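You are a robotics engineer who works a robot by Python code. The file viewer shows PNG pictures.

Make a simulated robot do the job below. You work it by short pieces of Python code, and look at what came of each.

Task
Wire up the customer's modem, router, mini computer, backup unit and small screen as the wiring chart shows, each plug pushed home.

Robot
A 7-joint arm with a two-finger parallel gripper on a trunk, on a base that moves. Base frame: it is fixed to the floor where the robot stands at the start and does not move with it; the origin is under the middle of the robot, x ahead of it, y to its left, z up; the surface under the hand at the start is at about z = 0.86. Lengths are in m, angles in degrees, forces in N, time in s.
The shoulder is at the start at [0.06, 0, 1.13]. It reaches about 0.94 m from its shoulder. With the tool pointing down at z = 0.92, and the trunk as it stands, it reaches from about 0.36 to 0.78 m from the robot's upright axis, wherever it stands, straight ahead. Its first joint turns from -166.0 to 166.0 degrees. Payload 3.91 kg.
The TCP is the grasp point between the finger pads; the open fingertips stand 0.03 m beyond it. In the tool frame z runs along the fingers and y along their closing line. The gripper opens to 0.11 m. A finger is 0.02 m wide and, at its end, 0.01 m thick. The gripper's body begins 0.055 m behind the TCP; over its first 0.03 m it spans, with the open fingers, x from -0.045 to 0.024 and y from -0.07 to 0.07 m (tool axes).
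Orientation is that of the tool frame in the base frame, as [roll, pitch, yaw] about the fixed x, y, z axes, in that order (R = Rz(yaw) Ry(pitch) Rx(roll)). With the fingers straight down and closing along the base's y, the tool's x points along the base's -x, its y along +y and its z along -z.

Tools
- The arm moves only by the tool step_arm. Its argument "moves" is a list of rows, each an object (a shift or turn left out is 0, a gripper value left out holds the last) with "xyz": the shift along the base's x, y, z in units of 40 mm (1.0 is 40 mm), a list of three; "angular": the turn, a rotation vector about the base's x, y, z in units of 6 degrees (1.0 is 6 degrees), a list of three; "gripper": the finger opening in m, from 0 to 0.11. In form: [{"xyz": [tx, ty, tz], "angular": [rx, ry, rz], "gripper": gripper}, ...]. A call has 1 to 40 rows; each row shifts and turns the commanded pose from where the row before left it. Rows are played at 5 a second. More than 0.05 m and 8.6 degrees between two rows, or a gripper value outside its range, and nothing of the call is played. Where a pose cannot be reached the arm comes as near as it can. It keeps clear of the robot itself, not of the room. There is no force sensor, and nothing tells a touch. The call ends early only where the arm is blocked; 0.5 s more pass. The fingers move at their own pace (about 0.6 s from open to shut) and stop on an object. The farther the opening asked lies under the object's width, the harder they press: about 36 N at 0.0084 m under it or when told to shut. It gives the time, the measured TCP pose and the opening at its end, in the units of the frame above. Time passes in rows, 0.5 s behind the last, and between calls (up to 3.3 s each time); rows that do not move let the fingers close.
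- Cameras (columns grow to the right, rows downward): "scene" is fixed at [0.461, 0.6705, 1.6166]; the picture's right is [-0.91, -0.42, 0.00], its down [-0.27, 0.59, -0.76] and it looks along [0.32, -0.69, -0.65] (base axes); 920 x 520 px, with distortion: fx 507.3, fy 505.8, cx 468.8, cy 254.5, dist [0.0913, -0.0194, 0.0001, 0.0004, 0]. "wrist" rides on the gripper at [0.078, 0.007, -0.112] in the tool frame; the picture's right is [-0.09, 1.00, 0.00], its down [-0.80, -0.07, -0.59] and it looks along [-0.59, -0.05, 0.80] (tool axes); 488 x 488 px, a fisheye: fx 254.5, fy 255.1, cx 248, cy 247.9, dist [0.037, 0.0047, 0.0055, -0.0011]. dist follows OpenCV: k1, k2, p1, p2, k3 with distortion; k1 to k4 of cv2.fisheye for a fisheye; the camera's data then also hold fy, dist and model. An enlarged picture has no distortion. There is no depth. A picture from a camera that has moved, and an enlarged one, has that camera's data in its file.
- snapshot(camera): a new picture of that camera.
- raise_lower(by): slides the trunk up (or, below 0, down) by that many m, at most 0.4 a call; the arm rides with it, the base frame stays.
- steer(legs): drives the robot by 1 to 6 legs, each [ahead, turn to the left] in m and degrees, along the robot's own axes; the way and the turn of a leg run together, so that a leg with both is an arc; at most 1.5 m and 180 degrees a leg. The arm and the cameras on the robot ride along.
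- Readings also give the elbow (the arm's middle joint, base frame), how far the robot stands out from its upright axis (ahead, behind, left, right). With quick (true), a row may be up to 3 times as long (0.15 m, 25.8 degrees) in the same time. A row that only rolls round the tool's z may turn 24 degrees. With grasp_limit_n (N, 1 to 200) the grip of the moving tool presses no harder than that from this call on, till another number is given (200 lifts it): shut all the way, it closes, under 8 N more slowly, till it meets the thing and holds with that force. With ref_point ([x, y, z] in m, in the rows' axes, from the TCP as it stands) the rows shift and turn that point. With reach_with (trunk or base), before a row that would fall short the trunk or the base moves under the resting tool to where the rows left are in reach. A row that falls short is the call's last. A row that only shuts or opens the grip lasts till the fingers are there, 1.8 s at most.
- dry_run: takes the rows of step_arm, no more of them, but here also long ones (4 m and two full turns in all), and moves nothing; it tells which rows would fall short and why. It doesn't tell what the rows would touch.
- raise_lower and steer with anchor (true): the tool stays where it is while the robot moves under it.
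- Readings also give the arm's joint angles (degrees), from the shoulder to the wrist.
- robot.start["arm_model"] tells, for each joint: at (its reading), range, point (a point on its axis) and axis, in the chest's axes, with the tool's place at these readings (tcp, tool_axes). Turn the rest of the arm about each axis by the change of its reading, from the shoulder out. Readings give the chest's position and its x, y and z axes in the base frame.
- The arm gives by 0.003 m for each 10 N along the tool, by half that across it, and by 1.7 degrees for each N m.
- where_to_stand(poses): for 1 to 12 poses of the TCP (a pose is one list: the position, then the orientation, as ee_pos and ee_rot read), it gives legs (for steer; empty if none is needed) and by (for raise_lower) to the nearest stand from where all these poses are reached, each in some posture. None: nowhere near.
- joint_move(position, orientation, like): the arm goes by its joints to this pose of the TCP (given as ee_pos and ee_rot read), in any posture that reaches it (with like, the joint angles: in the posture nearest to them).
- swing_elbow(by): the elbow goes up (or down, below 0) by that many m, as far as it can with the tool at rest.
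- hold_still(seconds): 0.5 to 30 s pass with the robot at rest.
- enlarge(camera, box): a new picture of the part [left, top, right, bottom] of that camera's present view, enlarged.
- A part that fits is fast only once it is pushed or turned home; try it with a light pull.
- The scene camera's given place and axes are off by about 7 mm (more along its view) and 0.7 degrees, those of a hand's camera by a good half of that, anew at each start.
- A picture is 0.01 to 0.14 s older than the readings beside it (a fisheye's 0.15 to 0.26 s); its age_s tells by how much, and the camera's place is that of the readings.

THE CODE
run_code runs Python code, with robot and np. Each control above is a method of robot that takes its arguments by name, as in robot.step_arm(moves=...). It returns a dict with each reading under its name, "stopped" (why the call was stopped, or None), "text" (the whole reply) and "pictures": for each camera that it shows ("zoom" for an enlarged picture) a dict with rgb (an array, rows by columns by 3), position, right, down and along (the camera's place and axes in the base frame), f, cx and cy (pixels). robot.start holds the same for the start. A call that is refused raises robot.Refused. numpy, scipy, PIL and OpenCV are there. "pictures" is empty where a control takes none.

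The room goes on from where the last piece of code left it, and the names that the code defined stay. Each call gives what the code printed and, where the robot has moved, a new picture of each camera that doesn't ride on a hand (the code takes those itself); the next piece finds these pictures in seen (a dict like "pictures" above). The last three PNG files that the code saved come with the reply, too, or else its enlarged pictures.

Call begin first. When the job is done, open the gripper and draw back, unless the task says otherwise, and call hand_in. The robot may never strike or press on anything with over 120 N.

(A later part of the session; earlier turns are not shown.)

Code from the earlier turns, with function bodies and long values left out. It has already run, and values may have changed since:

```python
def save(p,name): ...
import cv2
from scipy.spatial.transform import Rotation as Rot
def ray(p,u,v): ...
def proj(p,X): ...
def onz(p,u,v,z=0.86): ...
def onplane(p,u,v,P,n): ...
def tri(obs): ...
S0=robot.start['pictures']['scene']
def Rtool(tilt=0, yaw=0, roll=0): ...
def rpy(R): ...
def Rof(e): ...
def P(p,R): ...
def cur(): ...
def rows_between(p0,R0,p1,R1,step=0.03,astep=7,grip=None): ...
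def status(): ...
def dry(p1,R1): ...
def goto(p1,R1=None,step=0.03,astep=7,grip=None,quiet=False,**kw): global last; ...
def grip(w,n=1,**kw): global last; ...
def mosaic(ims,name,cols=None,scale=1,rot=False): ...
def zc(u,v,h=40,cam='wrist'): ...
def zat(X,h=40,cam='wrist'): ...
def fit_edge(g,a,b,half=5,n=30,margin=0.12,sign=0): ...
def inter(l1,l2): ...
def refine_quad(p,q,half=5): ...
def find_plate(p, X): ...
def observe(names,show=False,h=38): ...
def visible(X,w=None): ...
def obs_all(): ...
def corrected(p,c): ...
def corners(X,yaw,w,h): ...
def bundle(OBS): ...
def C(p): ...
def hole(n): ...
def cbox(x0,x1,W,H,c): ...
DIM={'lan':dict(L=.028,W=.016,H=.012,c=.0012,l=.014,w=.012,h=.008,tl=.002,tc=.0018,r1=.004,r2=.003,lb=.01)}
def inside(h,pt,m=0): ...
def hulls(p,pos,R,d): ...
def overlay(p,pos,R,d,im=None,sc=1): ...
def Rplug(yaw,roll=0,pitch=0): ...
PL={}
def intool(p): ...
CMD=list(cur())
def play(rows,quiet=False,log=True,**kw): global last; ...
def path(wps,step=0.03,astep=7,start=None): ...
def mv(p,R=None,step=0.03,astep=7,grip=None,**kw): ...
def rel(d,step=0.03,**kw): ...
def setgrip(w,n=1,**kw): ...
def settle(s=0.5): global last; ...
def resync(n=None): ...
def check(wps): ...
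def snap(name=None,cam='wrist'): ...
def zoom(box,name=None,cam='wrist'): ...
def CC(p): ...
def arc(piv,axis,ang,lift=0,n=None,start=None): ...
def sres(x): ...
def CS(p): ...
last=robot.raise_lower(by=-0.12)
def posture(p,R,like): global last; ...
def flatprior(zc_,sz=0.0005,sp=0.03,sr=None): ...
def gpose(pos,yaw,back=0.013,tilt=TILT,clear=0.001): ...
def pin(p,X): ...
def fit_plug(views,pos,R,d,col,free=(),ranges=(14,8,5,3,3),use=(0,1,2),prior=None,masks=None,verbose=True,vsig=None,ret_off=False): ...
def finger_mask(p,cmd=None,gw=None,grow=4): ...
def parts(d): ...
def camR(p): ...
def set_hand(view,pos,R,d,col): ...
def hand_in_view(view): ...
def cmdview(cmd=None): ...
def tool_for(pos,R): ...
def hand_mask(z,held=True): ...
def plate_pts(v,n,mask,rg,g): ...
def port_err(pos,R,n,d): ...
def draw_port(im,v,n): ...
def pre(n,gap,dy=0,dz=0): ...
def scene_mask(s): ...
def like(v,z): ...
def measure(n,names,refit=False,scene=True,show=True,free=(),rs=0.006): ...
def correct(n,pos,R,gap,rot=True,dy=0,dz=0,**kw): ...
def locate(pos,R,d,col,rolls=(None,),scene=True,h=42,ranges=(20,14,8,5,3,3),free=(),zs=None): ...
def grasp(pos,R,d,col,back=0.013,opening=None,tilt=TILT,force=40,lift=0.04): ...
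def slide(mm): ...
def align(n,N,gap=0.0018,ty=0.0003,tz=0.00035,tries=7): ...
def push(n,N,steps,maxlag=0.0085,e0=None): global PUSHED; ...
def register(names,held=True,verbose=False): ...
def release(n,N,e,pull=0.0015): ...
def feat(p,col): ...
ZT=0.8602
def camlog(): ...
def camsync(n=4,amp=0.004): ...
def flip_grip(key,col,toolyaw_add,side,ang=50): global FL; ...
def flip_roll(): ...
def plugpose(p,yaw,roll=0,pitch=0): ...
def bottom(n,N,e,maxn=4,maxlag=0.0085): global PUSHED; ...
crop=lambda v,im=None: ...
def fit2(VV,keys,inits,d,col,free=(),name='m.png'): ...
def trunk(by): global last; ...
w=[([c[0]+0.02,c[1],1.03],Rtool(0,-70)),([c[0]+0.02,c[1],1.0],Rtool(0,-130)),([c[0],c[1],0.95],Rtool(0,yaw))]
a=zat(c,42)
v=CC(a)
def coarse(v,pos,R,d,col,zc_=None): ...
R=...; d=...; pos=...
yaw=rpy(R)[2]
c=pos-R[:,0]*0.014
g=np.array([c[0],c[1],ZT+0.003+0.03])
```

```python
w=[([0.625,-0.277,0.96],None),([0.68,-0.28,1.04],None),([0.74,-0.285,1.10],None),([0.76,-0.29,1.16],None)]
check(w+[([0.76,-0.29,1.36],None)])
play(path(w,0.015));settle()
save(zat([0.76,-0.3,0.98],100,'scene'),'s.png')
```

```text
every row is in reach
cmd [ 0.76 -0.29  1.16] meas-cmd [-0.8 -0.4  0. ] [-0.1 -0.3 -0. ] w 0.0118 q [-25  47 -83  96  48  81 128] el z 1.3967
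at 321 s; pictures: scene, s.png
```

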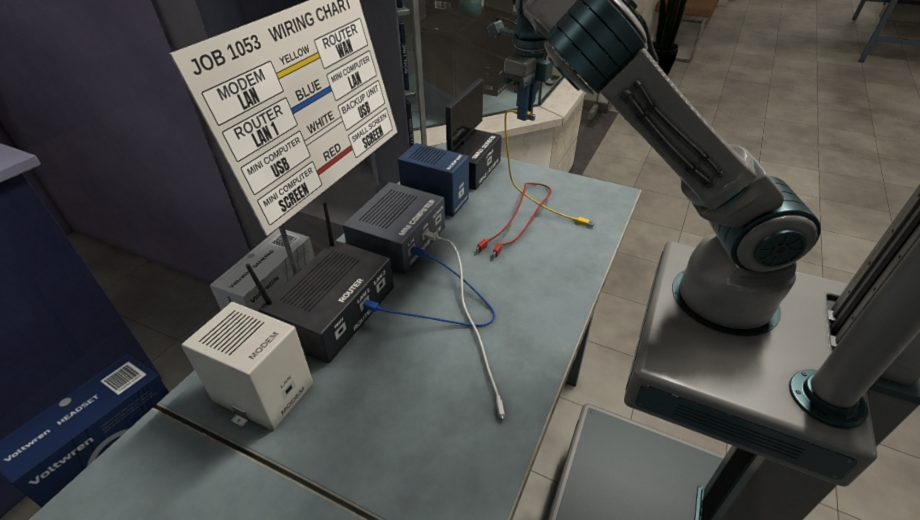

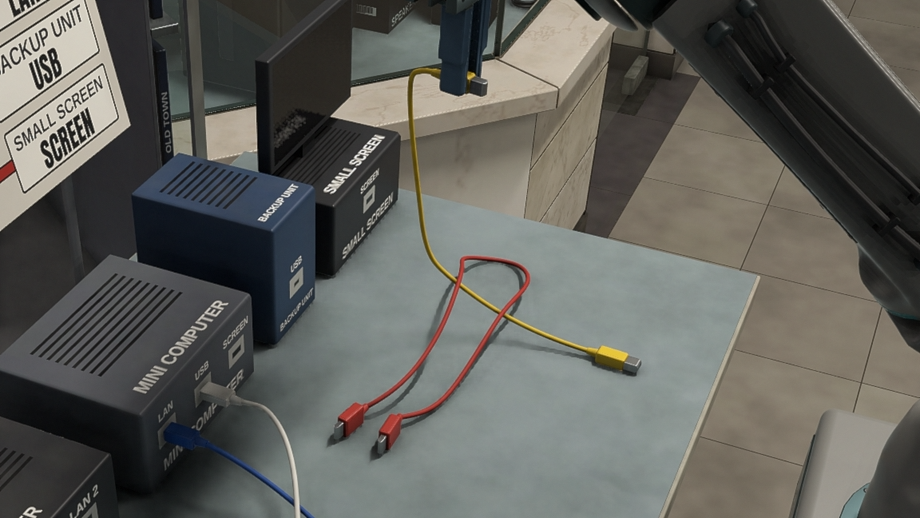

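```python
w=[([0.79,-0.29,1.19],None),([0.79,-0.29,1.27],None)]
check(w+[([0.79,-0.29,1.38],None)])
play(path(w,0.012));settle()
save(zat([0.76,-0.3,0.98],100,'scene'),'s.png')
```

```text
every row is in reach
cmd [ 0.79 -0.29  1.27] meas-cmd [-1.8  0.9 -1.5] [-0.1 -0.3 -0. ] w 0.0118 q [-20  44 -84  76  44  96 136] el z 1.4093
at 325 s; pictures: scene, s.png
```

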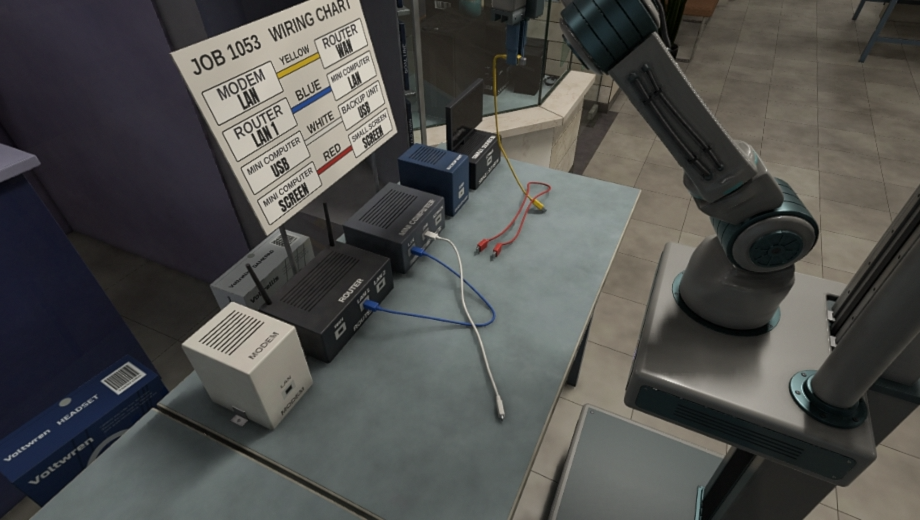

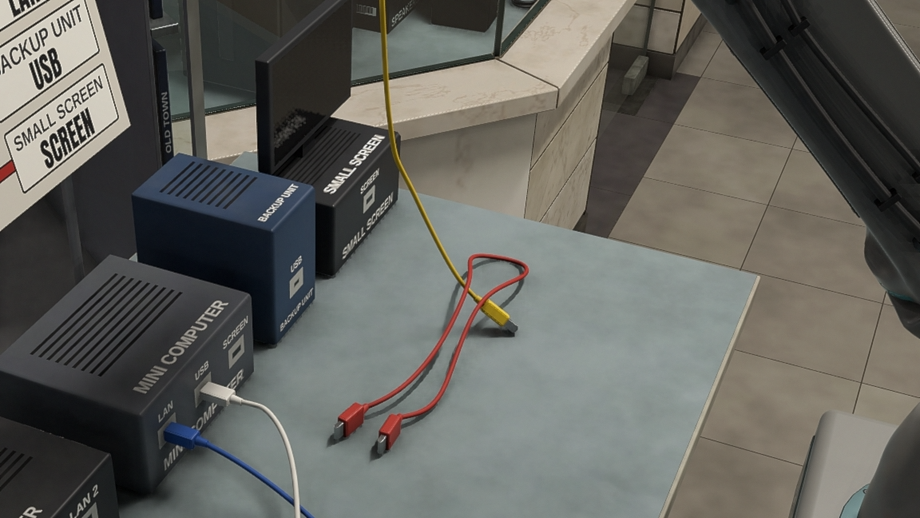

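```python
play(path([([0.79,-0.29,1.36],None)],0.01));settle(1.0)
save(zat([0.76,-0.3,0.98],100,'scene'),'s.png')
```

```text
cmd [ 0.79 -0.29  1.36] meas-cmd [-1.2  1.6 -0.2] [-0.1 -0.3 -0. ] w 0.0118 q [-12  40 -82  58  43 109 141] el z 1.4259
at 328 s; pictures: scene, s.png
```

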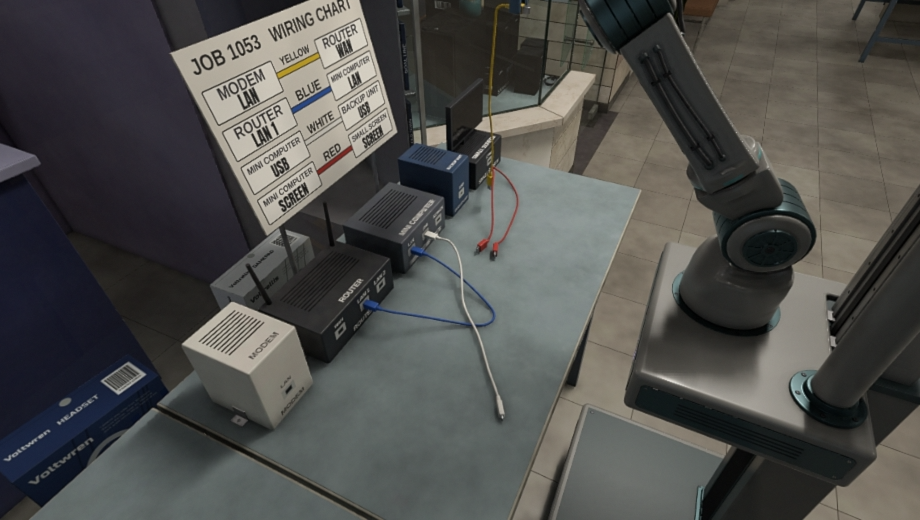

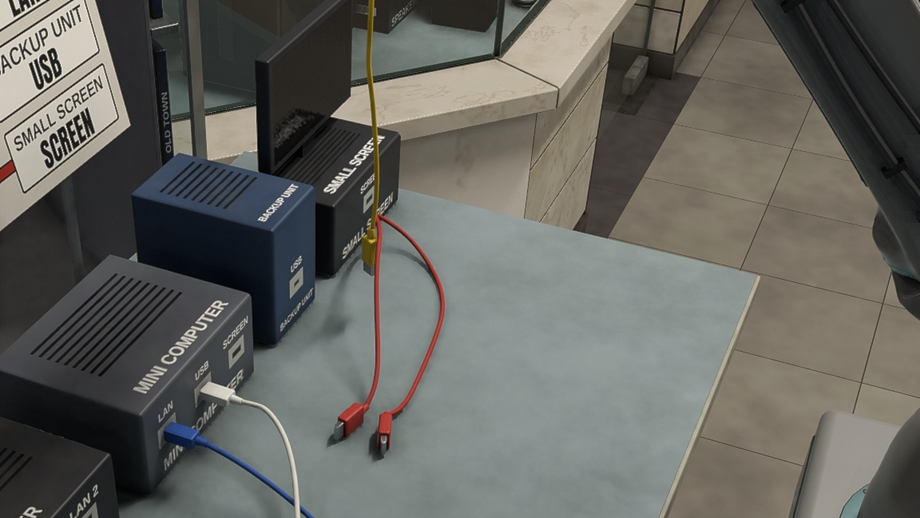

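```python
s=zoom([455,150,545,215],cam='scene');w_=snap()
print(proj(C(w_),[[0.84,-0.3,0.9]]))
a=zat([0.83,-0.31,0.90],45)
save(s,'s.png');mosaic([w_,a],'m.png')
```

```text
[[247.6334  97.0559]]
at 328 s; pictures: s.png, m.png
```

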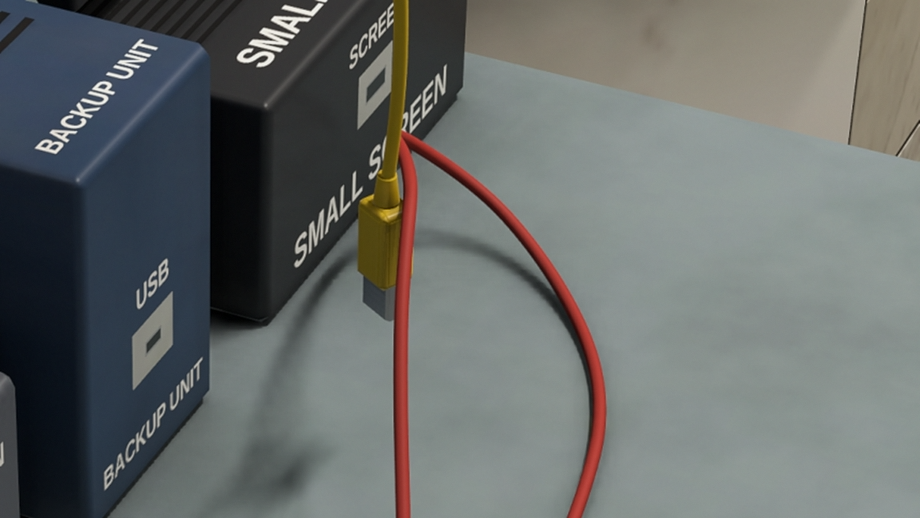

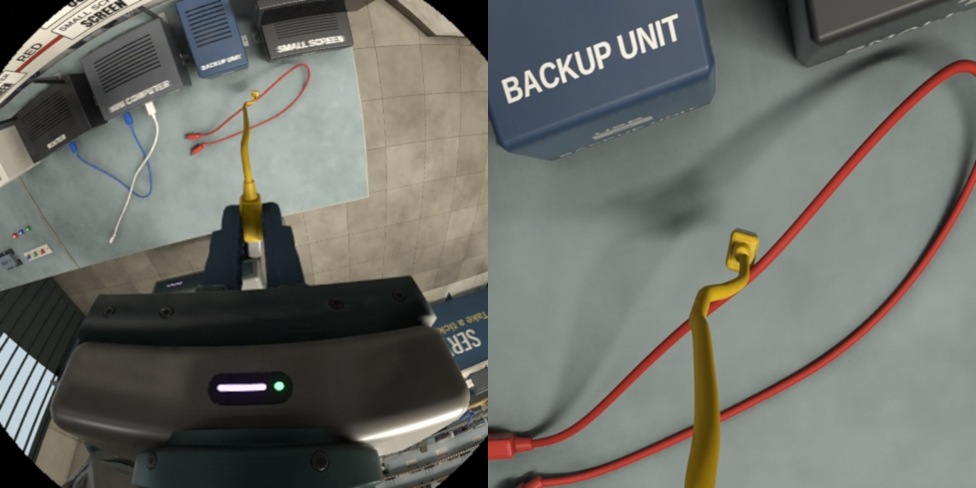

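```python
def hang(pt,yaw,z,roll=0,tilt=0):
    return (np.array([pt[0],pt[1],z])+Rplug(yaw)[:,0]*0.05,Rtool(tilt,yaw,roll))
w=[hang([0.85,-0.295],-170,1.375),hang([0.85,-0.29],-140,1.385)]
check(w)
play(path(w,0.008,4));settle(1.5)
s=zoom([440,130,570,270],cam='scene');a=zat([0.83,-0.31,0.90],55)
save(s,'s.png');mosaic([a],'m.png')
```

```text
every row is in reach
cmd [ 0.8117 -0.3221  1.385 ] meas-cmd [-1.8 -0.6 -0.5] [-0.1 -0.1  0.2] w 0.0118 q [  6  41 -64  37  41 115  97] el z 1.4175
at 333 s; pictures: scene, s.png, m.png
```

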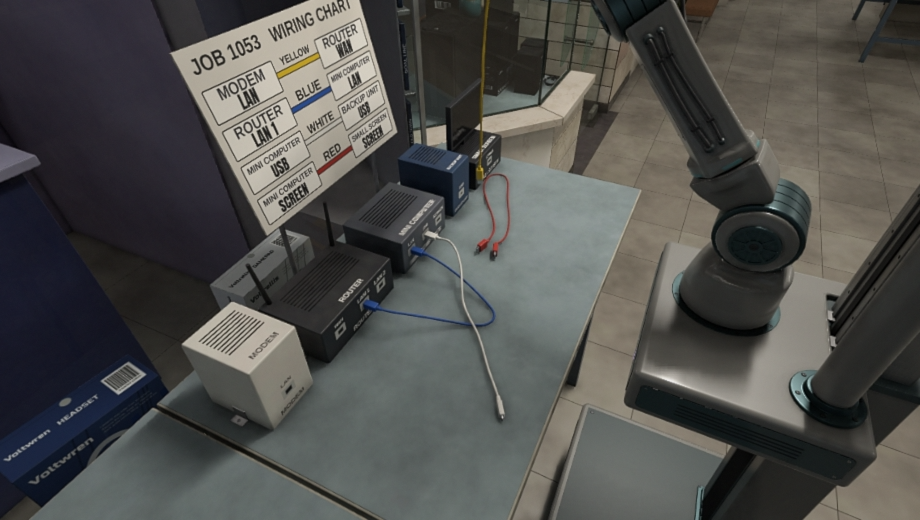

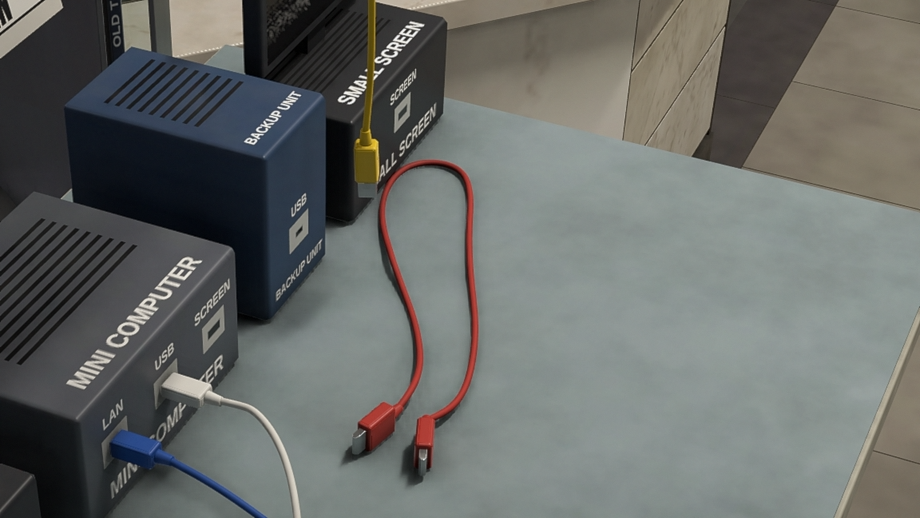

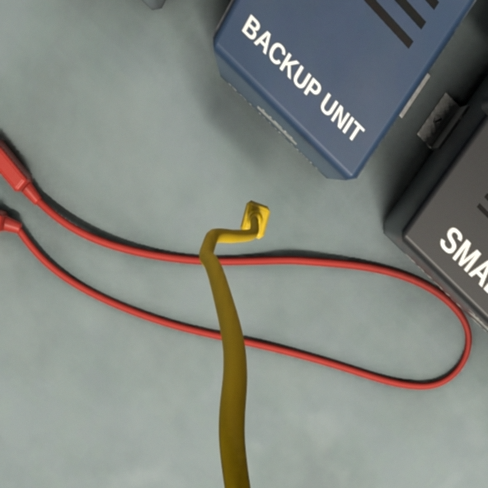

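```python
S1=CS(seen['scene']) if 'scene' in seen else None
print(tri([(CS(s),368,160),(C(a),256,220)]))
Sx=CS(S0)
for uv in [(156,407),(270,463),(378,519),(501,416),(500,400),(493,312),(641,190),(513,519),(502,158)]: print(uv,onz(Sx,*uv,0.86))
w=[hang([0.76,-0.22],-125,1.375,10),hang([0.72,0.0],-120,1.365,20),hang([0.74,0.2],-120,1.355,30),hang([0.82,0.32],-120,1.335,30)]
check(w)
play(path(w,0.015,4));settle(2.0)
s=zat([0.80,0.30,0.92],60,'scene');a=zat([0.82,0.32,0.90],55)
save(s,'s.png');mosaic([snap(),a],'m.png')
```

```text
(array([ 0.8594, -0.2926,  0.9663]), array([0.0002, 0.0002]))
(156, 407) [1.1244 0.4367 0.86  ]
(270, 463) [0.8894 0.44   0.86  ]
(378, 519) [0.6966 0.4433 0.86  ]
(501, 416) [0.5969 0.2255 0.86  ]
(500, 400) [0.6094 0.1982 0.86  ]
(493, 312) [0.6959 0.0166 0.86  ]
(641, 190) [ 0.5063 -0.5466  0.86  ]
(513, 519) [0.5241 0.3661 0.86  ]
(502, 158) [ 0.9001 -0.5527  0.86  ]
every row is in reach
cmd [0.795  0.2767 1.335 ] meas-cmd [-2.9  0.9 -2.2] [-0.2  0.2 -0. ] w 0.0118 q [-80  54 -95  59  40  89 130] el z 1.368
at 346 s; pictures: scene, s.png, m.png
```

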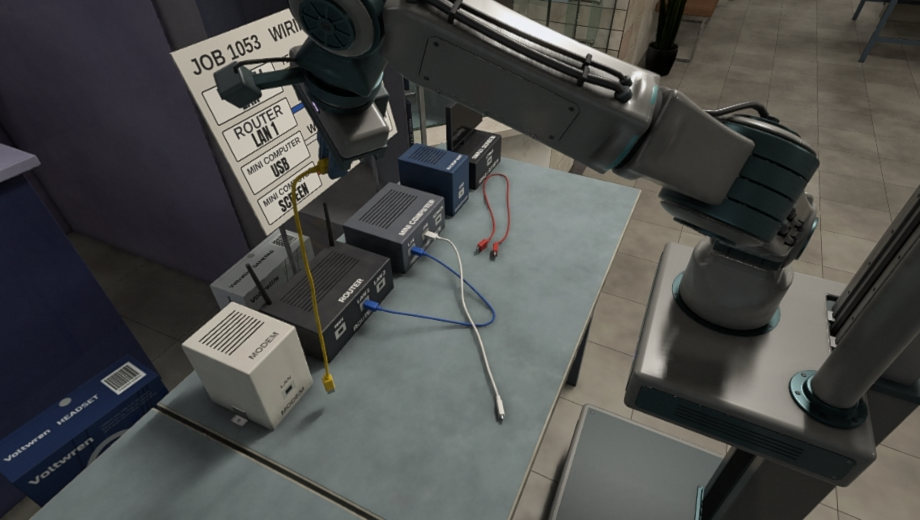

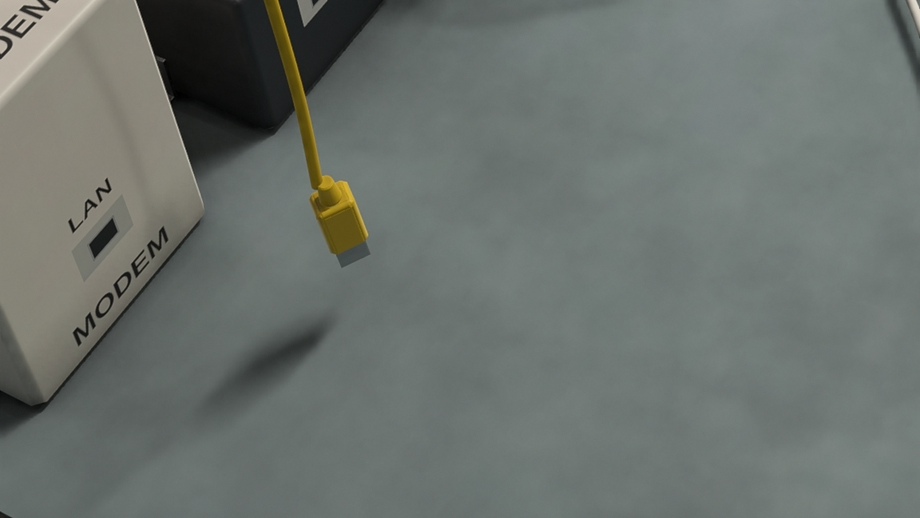

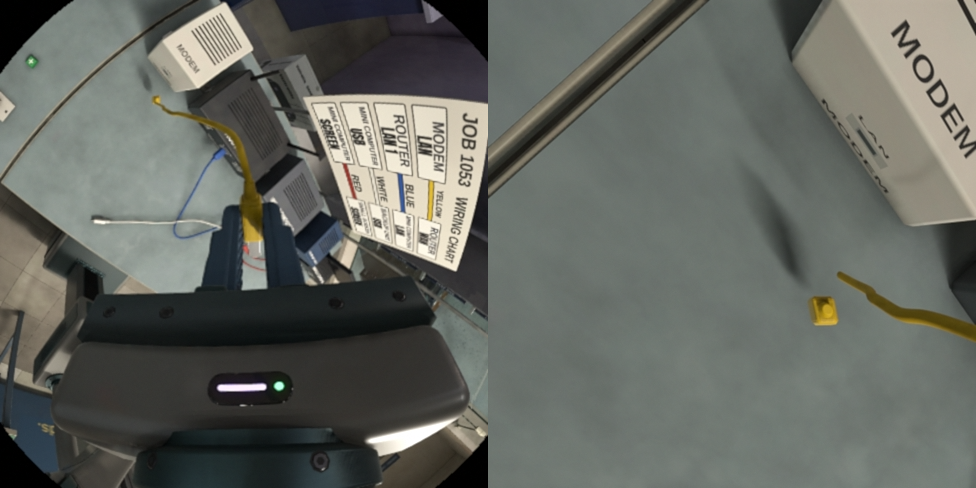

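```python
settle(8)
s=CS(zat([0.83,0.32,0.915],30,'scene'));a=C(zat([0.83,0.32,0.915],38))
def blobc(v,col='yellow',k=21):
    f=feat(v,col)[0];m=cv2.morphologyEx((f>0.3).astype(np.uint8),cv2.MORPH_OPEN,cv2.getStructuringElement(cv2.MORPH_ELLIPSE,(k,k)))
    n,lab,st,cen=cv2.connectedComponentsWithStats(m);return cen[1+np.argmax(st[1:,4])]
X,err=tri([(s,*blobc(s,k=35)),(a,*blobc(a,k=25))]);print(X,err)
outs=[]
for az in (0,45,90,135):
    R0=Rot.from_euler('z',az,degrees=True).as_matrix()@Rplug(0,0,90)
    o=fit_plug([s,a],X+[0,0,-0.016],R0,DIM['lan'],'yellow',vsig=[.3,1.5],ranges=(14,8,5,3,3),use=(0,1));outs.append(o)
    print('thin axis azimuth',np.degrees(np.arctan2(o[1][1,2],o[1][0,2])),'axis',o[1][:,0])
mosaic([crop(s),a]+[crop(s,overlay(s,*o)) for o in outs],'m.png',3)
```

```text
[0.8443 0.3102 0.9182] [0.0009 0.0009]
n [114, 38] med px [0.28, 0.34] pos [0.8447 0.3101 0.9027] rpy [-54.3  86.6 -91.5] {} [[0.1, 0.0, 0.0], [-1.5, -1.2, -0.2]]
thin axis azimuth -37.17754864340075 axis [-0.0015 -0.0594 -0.9982]
n [95, 34] med px [0.53, 0.45] pos [0.8447 0.3085 0.904 ] rpy [-127.8   78.7  -79.7] {} [[0.0, 0.1, -0.0], [-1.1, -1.4, 0.0]]
thin axis azimuth 47.58587510490599 axis [ 0.035  -0.1929 -0.9806]
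n [89, 37] med px [1.27, 0.78] pos [0.8451 0.3107 0.9041] rpy [-103.3   85.5  -39.7] {} [[0.0, 0.1, -0.0], [-1.0, -1.3, 0.1]]
thin axis azimuth 63.55138791849441 axis [ 0.0603 -0.05   -0.9969]
n [114, 38] med px [0.21, 0.35] pos [0.8447 0.3101 0.9027] rpy [125.3  86.6 -91.9] {} [[0.1, 0.1, 0.0], [-1.6, -1.3, -0.2]]
thin axis azimuth 142.80025324638584 axis [-0.002  -0.0598 -0.9982]
at 355 s; pictures: scene, m.png
```

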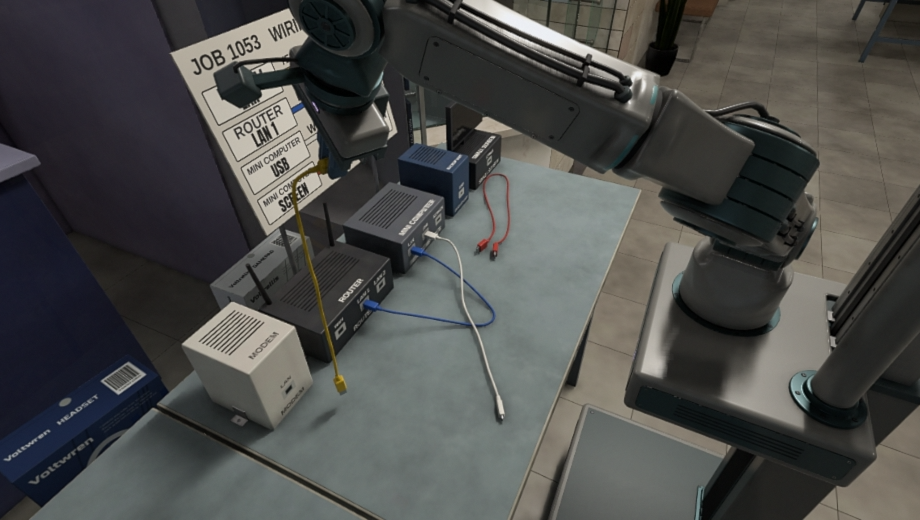

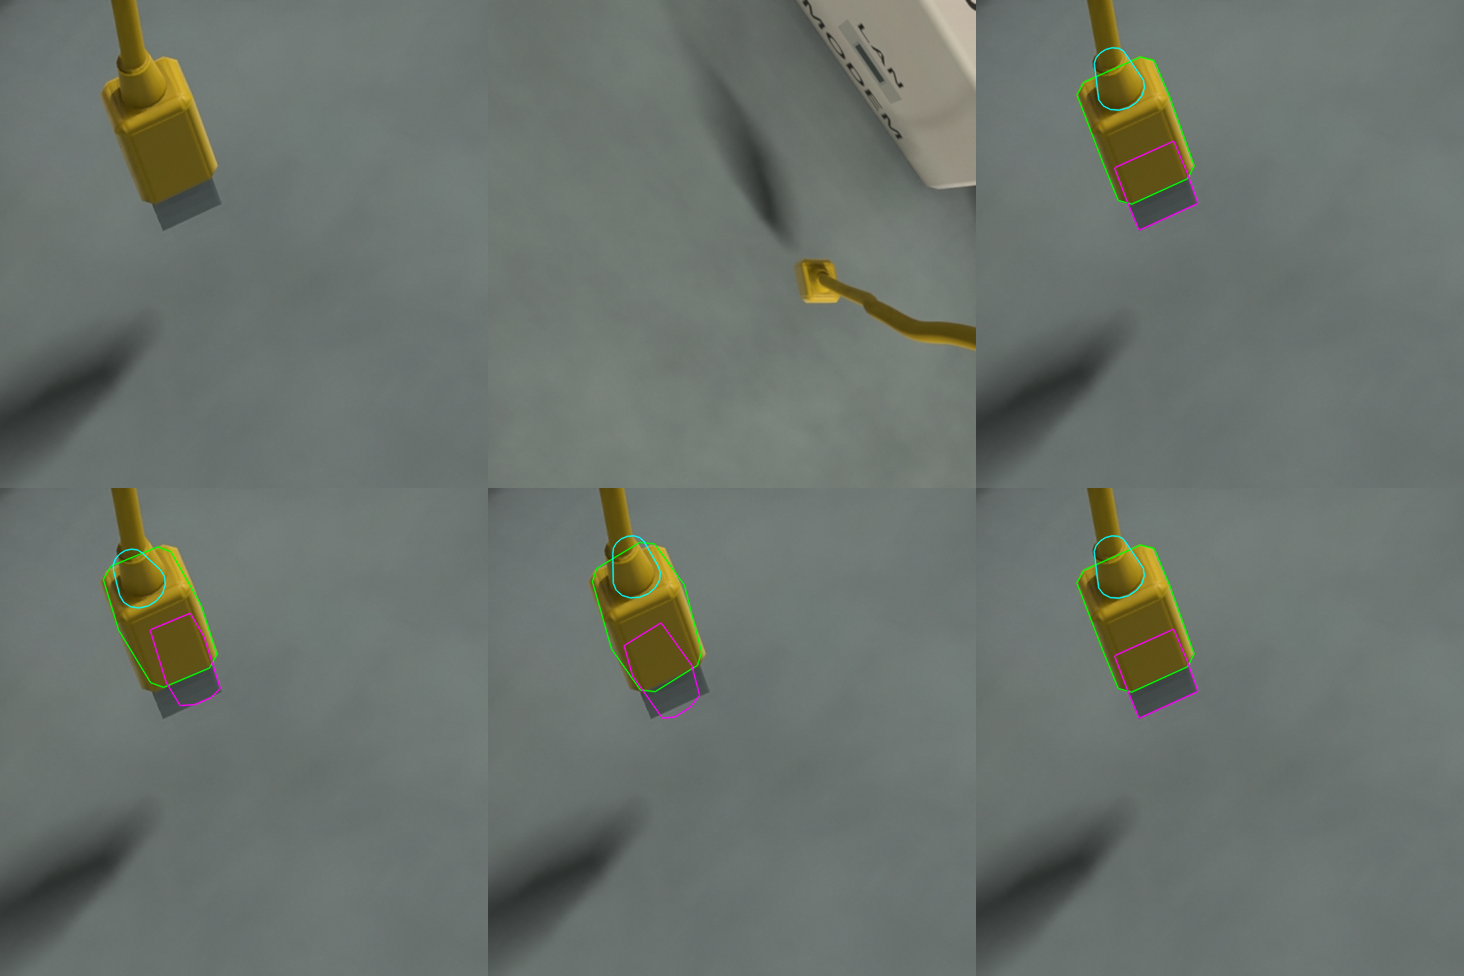

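```python
def hang(pt,yaw,z,roll=0,off=0.05):
    R=Rtool(0,yaw,roll);return (np.array([pt[0],pt[1],z])+Rplug(yaw)[:,0]*off-R[:,2]*0.0255,R)
z0=1.283
w=[hang([0.825,0.375],-83,z0+0.025,30)]
lay1=[hang([0.825,0.375],-83,z0-0.003,30),hang([0.795,0.375],-83,z0-0.015,30),hang([0.745,0.375],-83,z0-0.055,30),hang([0.665,0.375],-83,z0-0.135,30)]
check(w+lay1)
play(path(w,0.008,3));settle(3)
play(path(lay1[:1],0.008));settle(1)
play(path(lay1[1:],0.01));settle()
s=zat([0.76,0.37,0.88],55,'scene');save(s,'s.png')
```

```text
every row is in reach
cmd [0.8184 0.3238 1.3301] meas-cmd [-0.5 -0.9 -2.9] [-0.2 -0.2 -0.1] w 0.0118 q [-79  47 -83  61  44  74  98] el z 1.3974 
cmd [0.8184 0.3238 1.3021] meas-cmd [-2.3  0.4 -0.4] [-0.2 -0.2 -0.2] w 0.0118 q [-82  48 -84  67  46  71  97] el z 1.3891 
cmd [0.6584 0.3238 1.1701] meas-cmd [-2.5  0.3 -0.9] [-0.2 -0.2 -0.1] w 0.0118 q [-116   50  -90  106   47   50   98] el z 1.3878
at 368 s; pictures: scene, s.png
```

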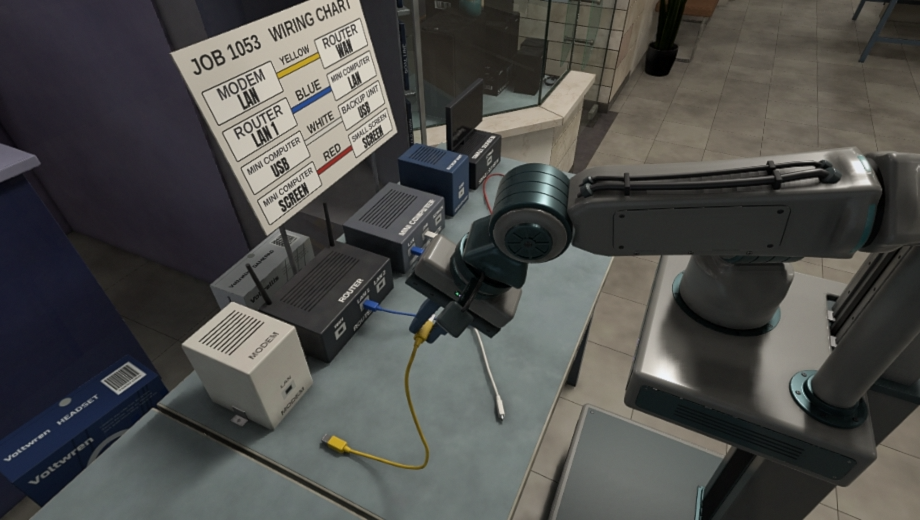

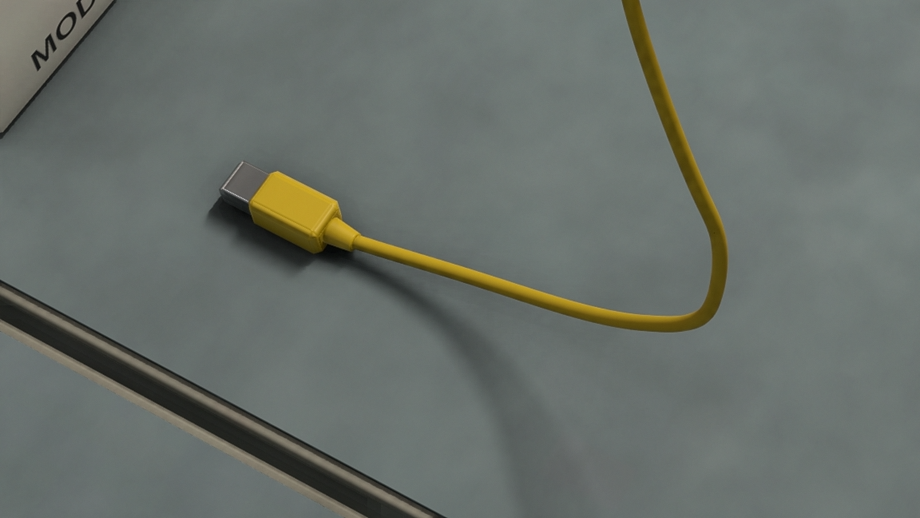

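```python
lay2=[hang([0.645,0.345],-70,z0-0.18,30),hang([0.645,0.31],-50,z0-0.23,35),hang([0.67,0.29],-30,z0-0.29,40),hang([0.71,0.29],-10,z0-0.35,45),hang([0.73,0.29],0,z0-0.385,50)]
fin=[hang([0.735,0.29],0,ZT+0.019,50)]
check(lay2+fin)
play(path(lay2[:3],0.012,4));settle()
s1=zat([0.76,0.35,0.88],55,'scene')
play(path(lay2[3:],0.012,4));settle()
s2=zat([0.76,0.35,0.88],55,'scene');mosaic([s1,s2],'s.png',1);mosaic([snap()],'m.png',rot=True)
```

```text
every row is in reach
cmd [0.7051 0.2508 1.0125] meas-cmd [-0.8  1.  -1.5] [0.1 0.2 0.1] w 0.0118 q [  2  32  41 128   1  -9  56] el z 1.4478 
cmd [0.78   0.2705 0.9144] meas-cmd [-3.9 -0.4 -1.8] [ 0.2 -0.4  0. ] w 0.0118 q [ 20  74  59 104 -26  13  28] el z 1.2284
at 377 s; pictures: scene, s.png, m.png
```

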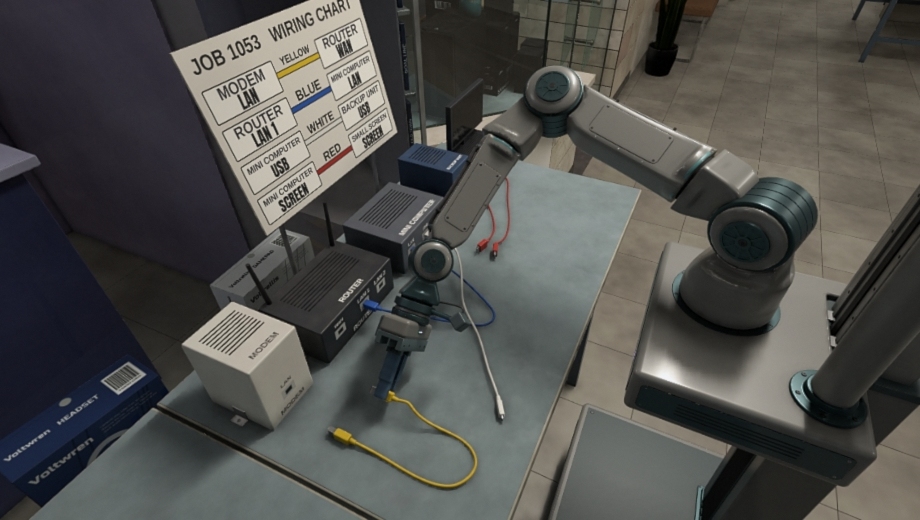

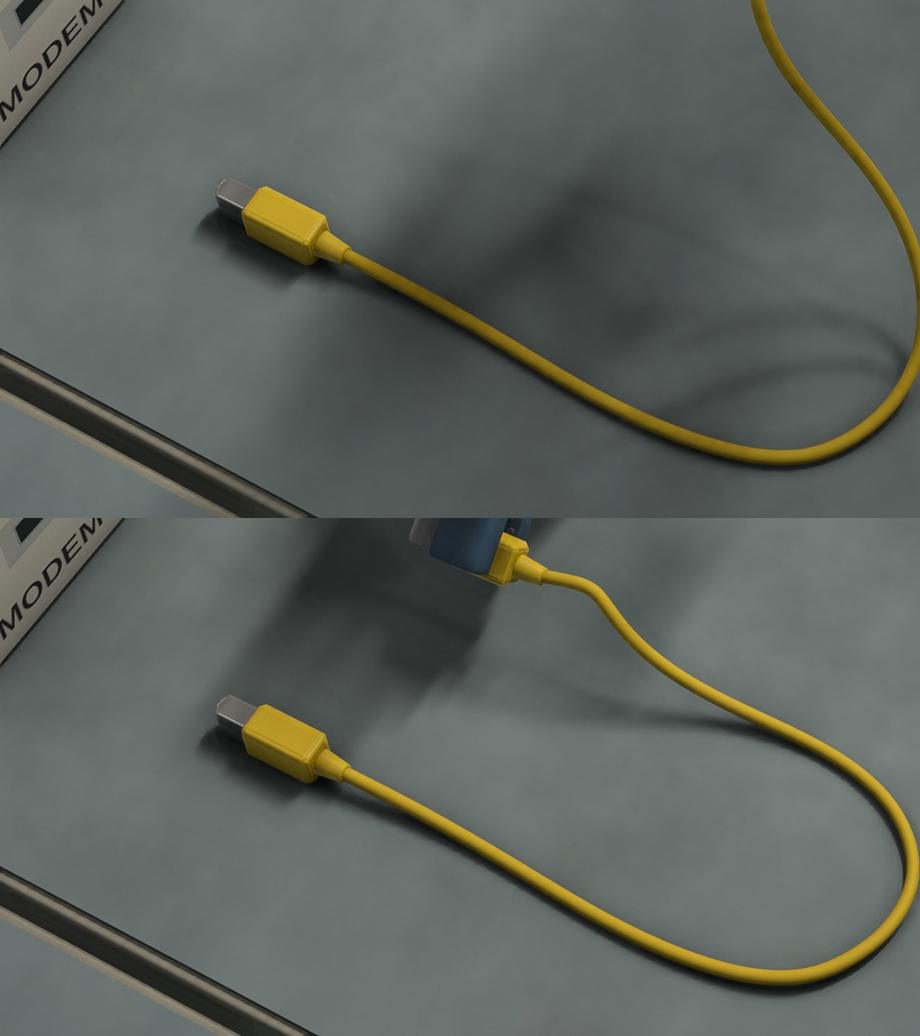

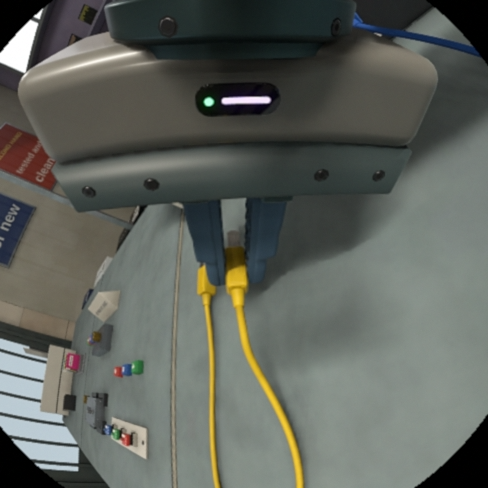

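```python
resync(8)
fin=[hang([0.735,0.29],0,ZT+0.021,56)]
check(fin);play(path(fin,0.008,3));settle()
c=np.array([0.785,0.29,ZT+0.015]);ims=[zat(c,50)]
setgrip(0.0185,log=False);settle();ims.append(zat(c,50))
mosaic(ims,'m.png',rot=True);save(zat([0.76,0.33,0.88],45,'scene'),'s.png')
```

```text
resync 8 [-1.74  0.45 -1.26 -0.1  -0.11 -0.02] sd [0.79 0.79 0.88 0.09 0.2  0.12]
every row is in reach
cmd [0.785  0.2689 0.8955] meas-cmd [ 1.3 -0.2  0. ] [ 0.  -0.2  0. ] w 0.0118 q [ 24  83  63 102 -28  14  23] el z 1.1709 
cmd [0.785  0.2689 0.8955] meas-cmd [ 1.2  0.  -0.2] [-0.1 -0.2  0.2] w 0.0187 q [ 24  82  63 102 -28  14  23] el z 1.1707
at 379 s; pictures: scene, m.png, s.png
```

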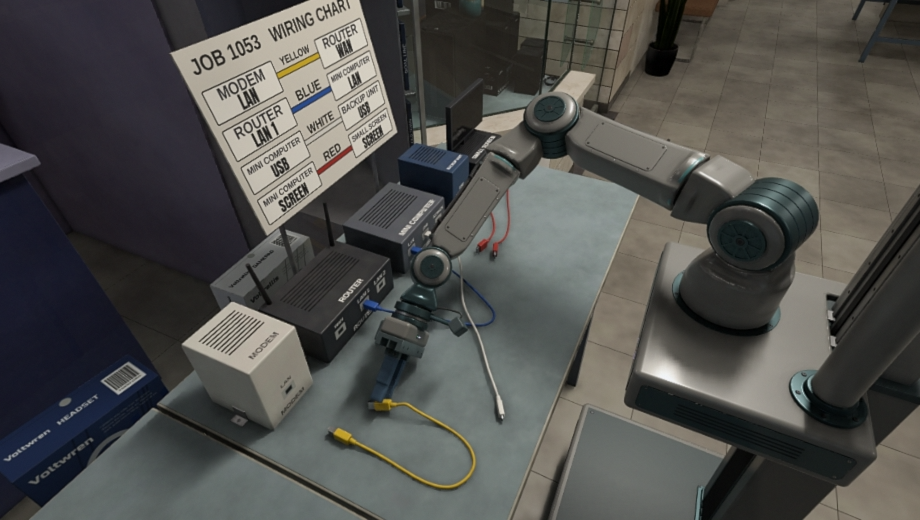

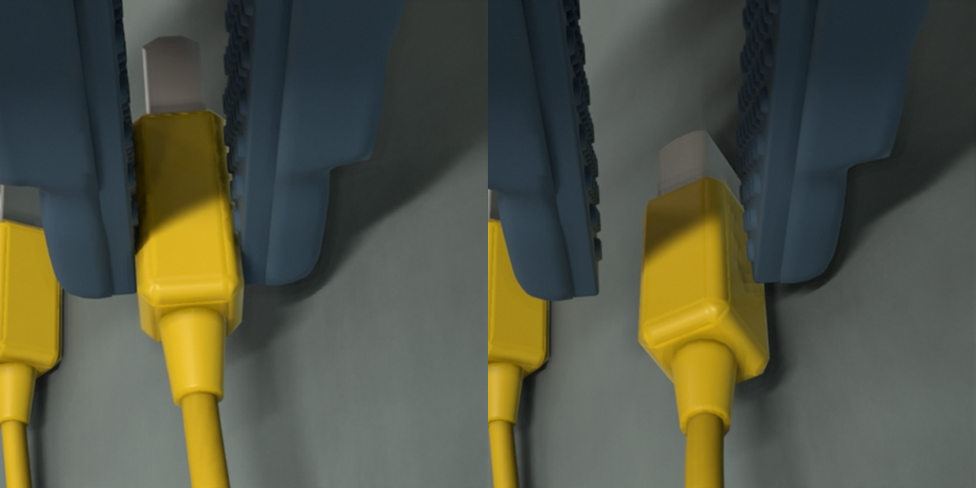

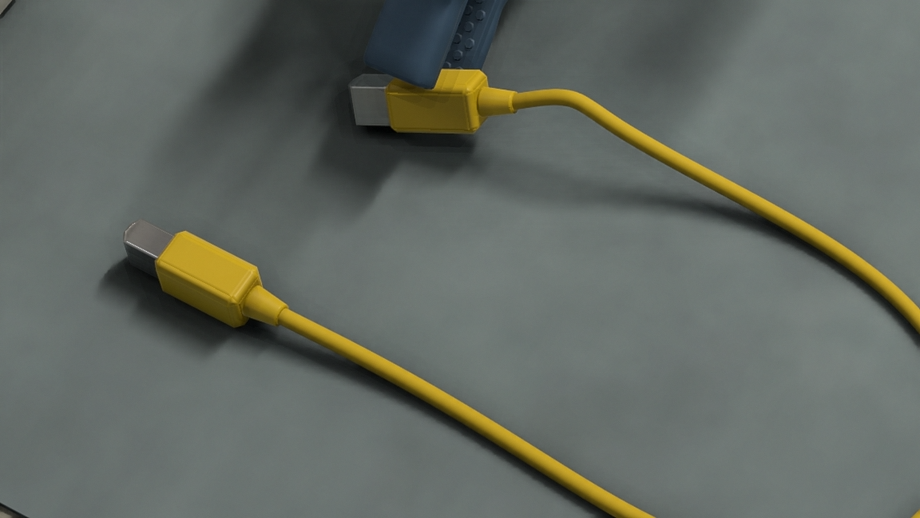

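```python
tz=CMD[1][:,2]
mv(CMD[0]+[0,-0.014,0.001],step=0.003,log=False,quiet=True);a1=zat(c,50)
mv(CMD[0]-tz*0.02+[0,0,0.025],step=0.02,quiet=True)
mv([0.785,0.31,0.96],Rtool(15,10),grip=0.08);settle()
a=zat([0.79,0.30,0.868],55);s=zat([0.79,0.33,0.87],35,'scene')
mosaic([a1,a],'m.png',rot=True);save(s,'s.png')
```

```text
cmd [0.785 0.31  0.96 ] meas-cmd [ 0.4 -1.6 -1.2] [-0.1  0.1  0.3] w 0.0795 q [-29  46  19  92 -37  36  59] el z 1.3752
at 384 s; pictures: scene, m.png, s.png
```

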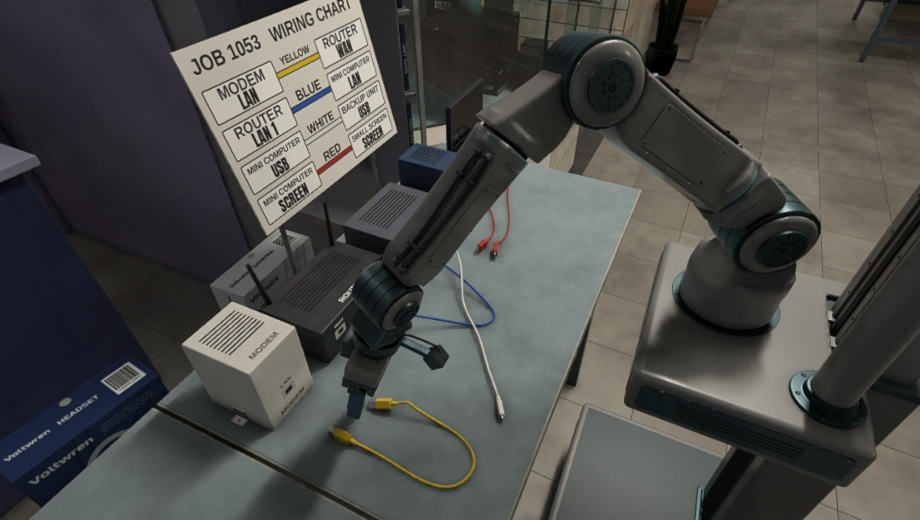

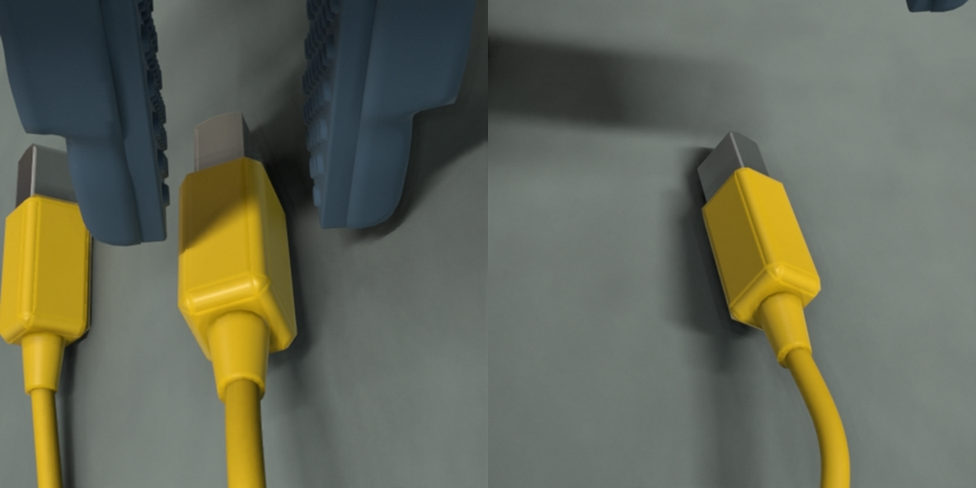

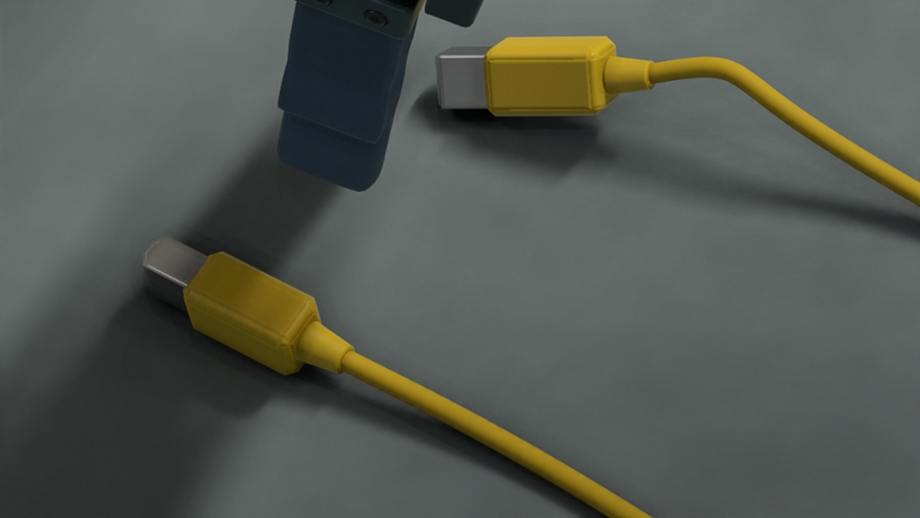

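```python
va=C(a);vs_=CS(s)
mv([0.775,0.28,0.96],Rtool(25,-25));settle();vb=C(zat([0.785,0.30,0.872],45))
X,err=tri([(va,487-(760-488),487-245),(vs_,548,78)]);print(X,err)
VV=[va,vb,vs_]
best=[]
for roll in(-55,):
    o=fit_plug(VV,X+Rplug(20,0,15)[:,0]*0.014,Rplug(18,roll,15),DIM['lan'],'yellow',vsig=[.6,.6,.4],ranges=(24,16,12,8,5,4,3,3));best.append(o)
PL['yA']=o
mosaic([overlay(v,o[0]+of,*o[1:])[:488,-620:][:,:488] if v is vs_ else overlay(v,o[0]+of,*o[1:]) for v,of in zip(VV,fit_plug.off)],'m.png')
```

```text
cmd [0.775 0.28  0.96 ] meas-cmd [-1.2  1.8 -0.7] [-0.   0.   0.3] w 0.0795 q [-46  44   0  96 -40  38 101] el z 1.3872 
[0.7826 0.29   0.8689] [0.0002 0.0002]
n [141, 164, 135] med px [0.39, 0.36, 0.41] pos [0.7936 0.295  0.8694] rpy [-49.2  12.3  17.1] {} [[0.0, -0.5, 0.2], [-0.2, 0.4, -0.2], [0.1, 0.0, -0.0]]
at 387 s; pictures: scene, m.png
```

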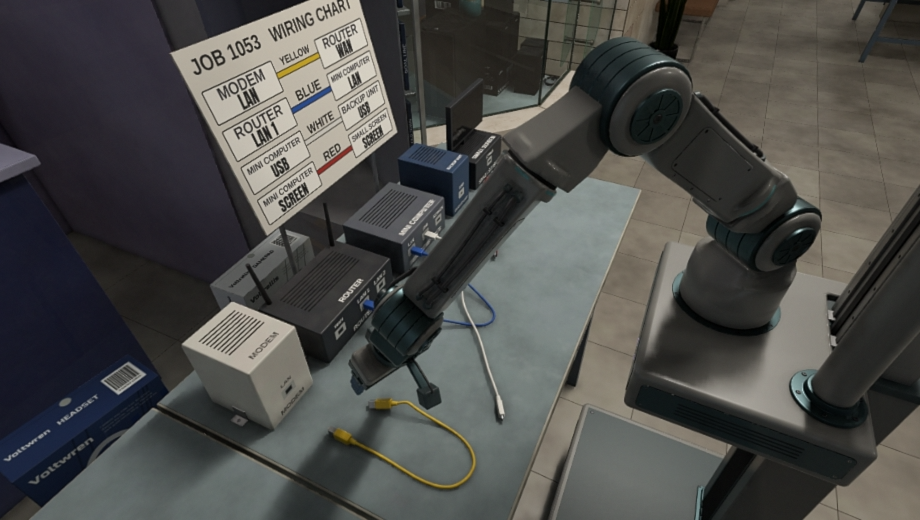

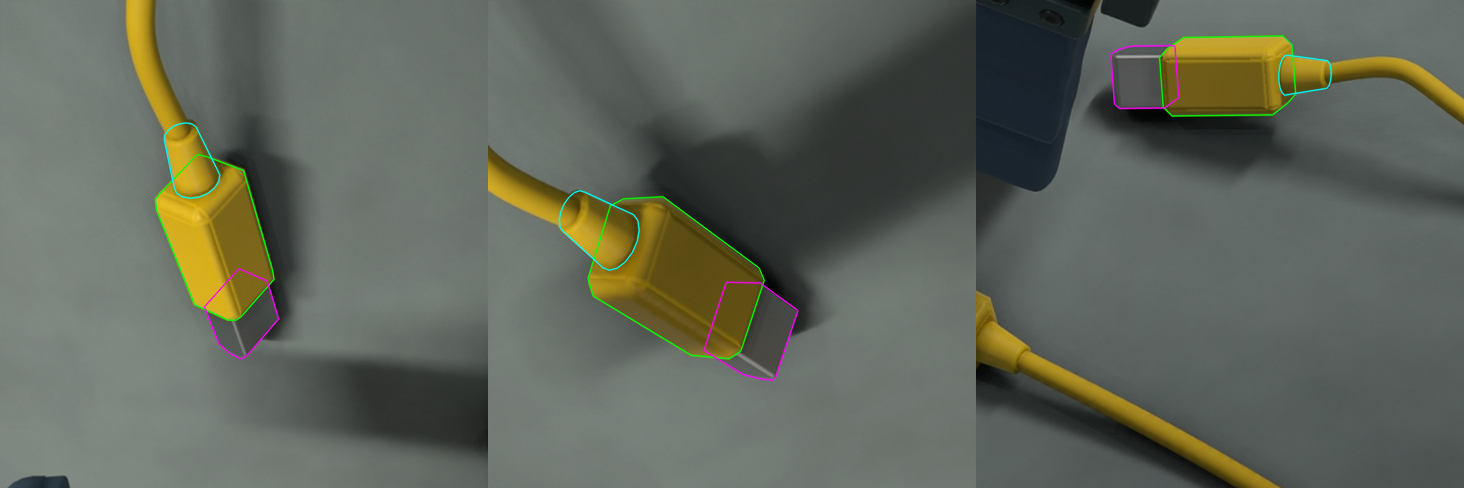

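```python
pos,R,d=PL['yA'];yaw=rpy(R)[2];ax=Rplug(yaw)[:,0];nl=Rplug(yaw)[:,1];c=pos-R[:,0]*0.014
mv([c[0],c[1],0.94],Rtool(0,yaw),grip=0.0,grasp_limit_n=15);camsync()
def under(piv,side_vec,th0,W,H,press=0.0005,off=0.004):
    D=np.hypot(W,H);th1=np.arctan2(W,H);out=[]
    for th in np.linspace(np.radians(th0),th1,9):
        out.append((np.array([piv[0],piv[1],ZT+0.03-press])+side_vec*(D*np.sin(th)-off)+[0,0,D*np.cos(th)],None))
    return out
w=under(c,-nl,0,0.015,0.013)
mv(w[0][0]+[0,0,0.008],step=0.008,quiet=True);settle();ims=[zat(c,45)]
mv(w[0][0]+[0,0,0.001],step=0.003,log=False);settle();ims.append(zat(c,45))
play(path(w[1:],0.003),log=False);settle(2);ims.append(zat(c,45))
rel([0,0,0.008],step=0.002,log=False);rel([0,0,0.035],grip=0.04);settle();a=zat(c,45);ims.append(a)
mosaic(ims,'m.png',2,rot=True)
```

```text
cmd [0.7805 0.2909 0.94  ] meas-cmd [-0.5  1.3 -0.6] [0.2 0.3 0.1] w 0.0433 q [-20  53  28  84 -29  50  40] el z 1.3429 
camsync mm [-0.77 -0.63 -0.55] sd [0.45 0.5  0.47] deg [0.08 0.13 0.2 ]
cmd [0.7793 0.2948 0.9105] meas-cmd [ 1.3  0.9 -0.6] [ 0.   0.1 -0.1] w 0.0 q [-21  56  27  83 -30  48  41] el z 1.3214 
cmd [0.7837 0.2804 0.9027] meas-cmd [0.8 2.7 1.1] [ 0.1  0.  -0.1] w 0.0 q [-20  56  27  85 -31  47  40] el z 1.3214 
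cmd [0.7837 0.2804 0.9107] meas-cmd [ 1.4  0.8 -0.5] [ 0.1  0.  -0.1] w 0.0 q [-20  55  27  85 -30  48  40] el z 1.3294 
cmd [0.7837 0.2804 0.9457] meas-cmd [-0.4  1.  -1.9] [ 0.1  0.  -0.1] w 0.0398 q [-19  52  28  85 -29  51  39] el z 1.3466
at 403 s; pictures: scene, m.png
```

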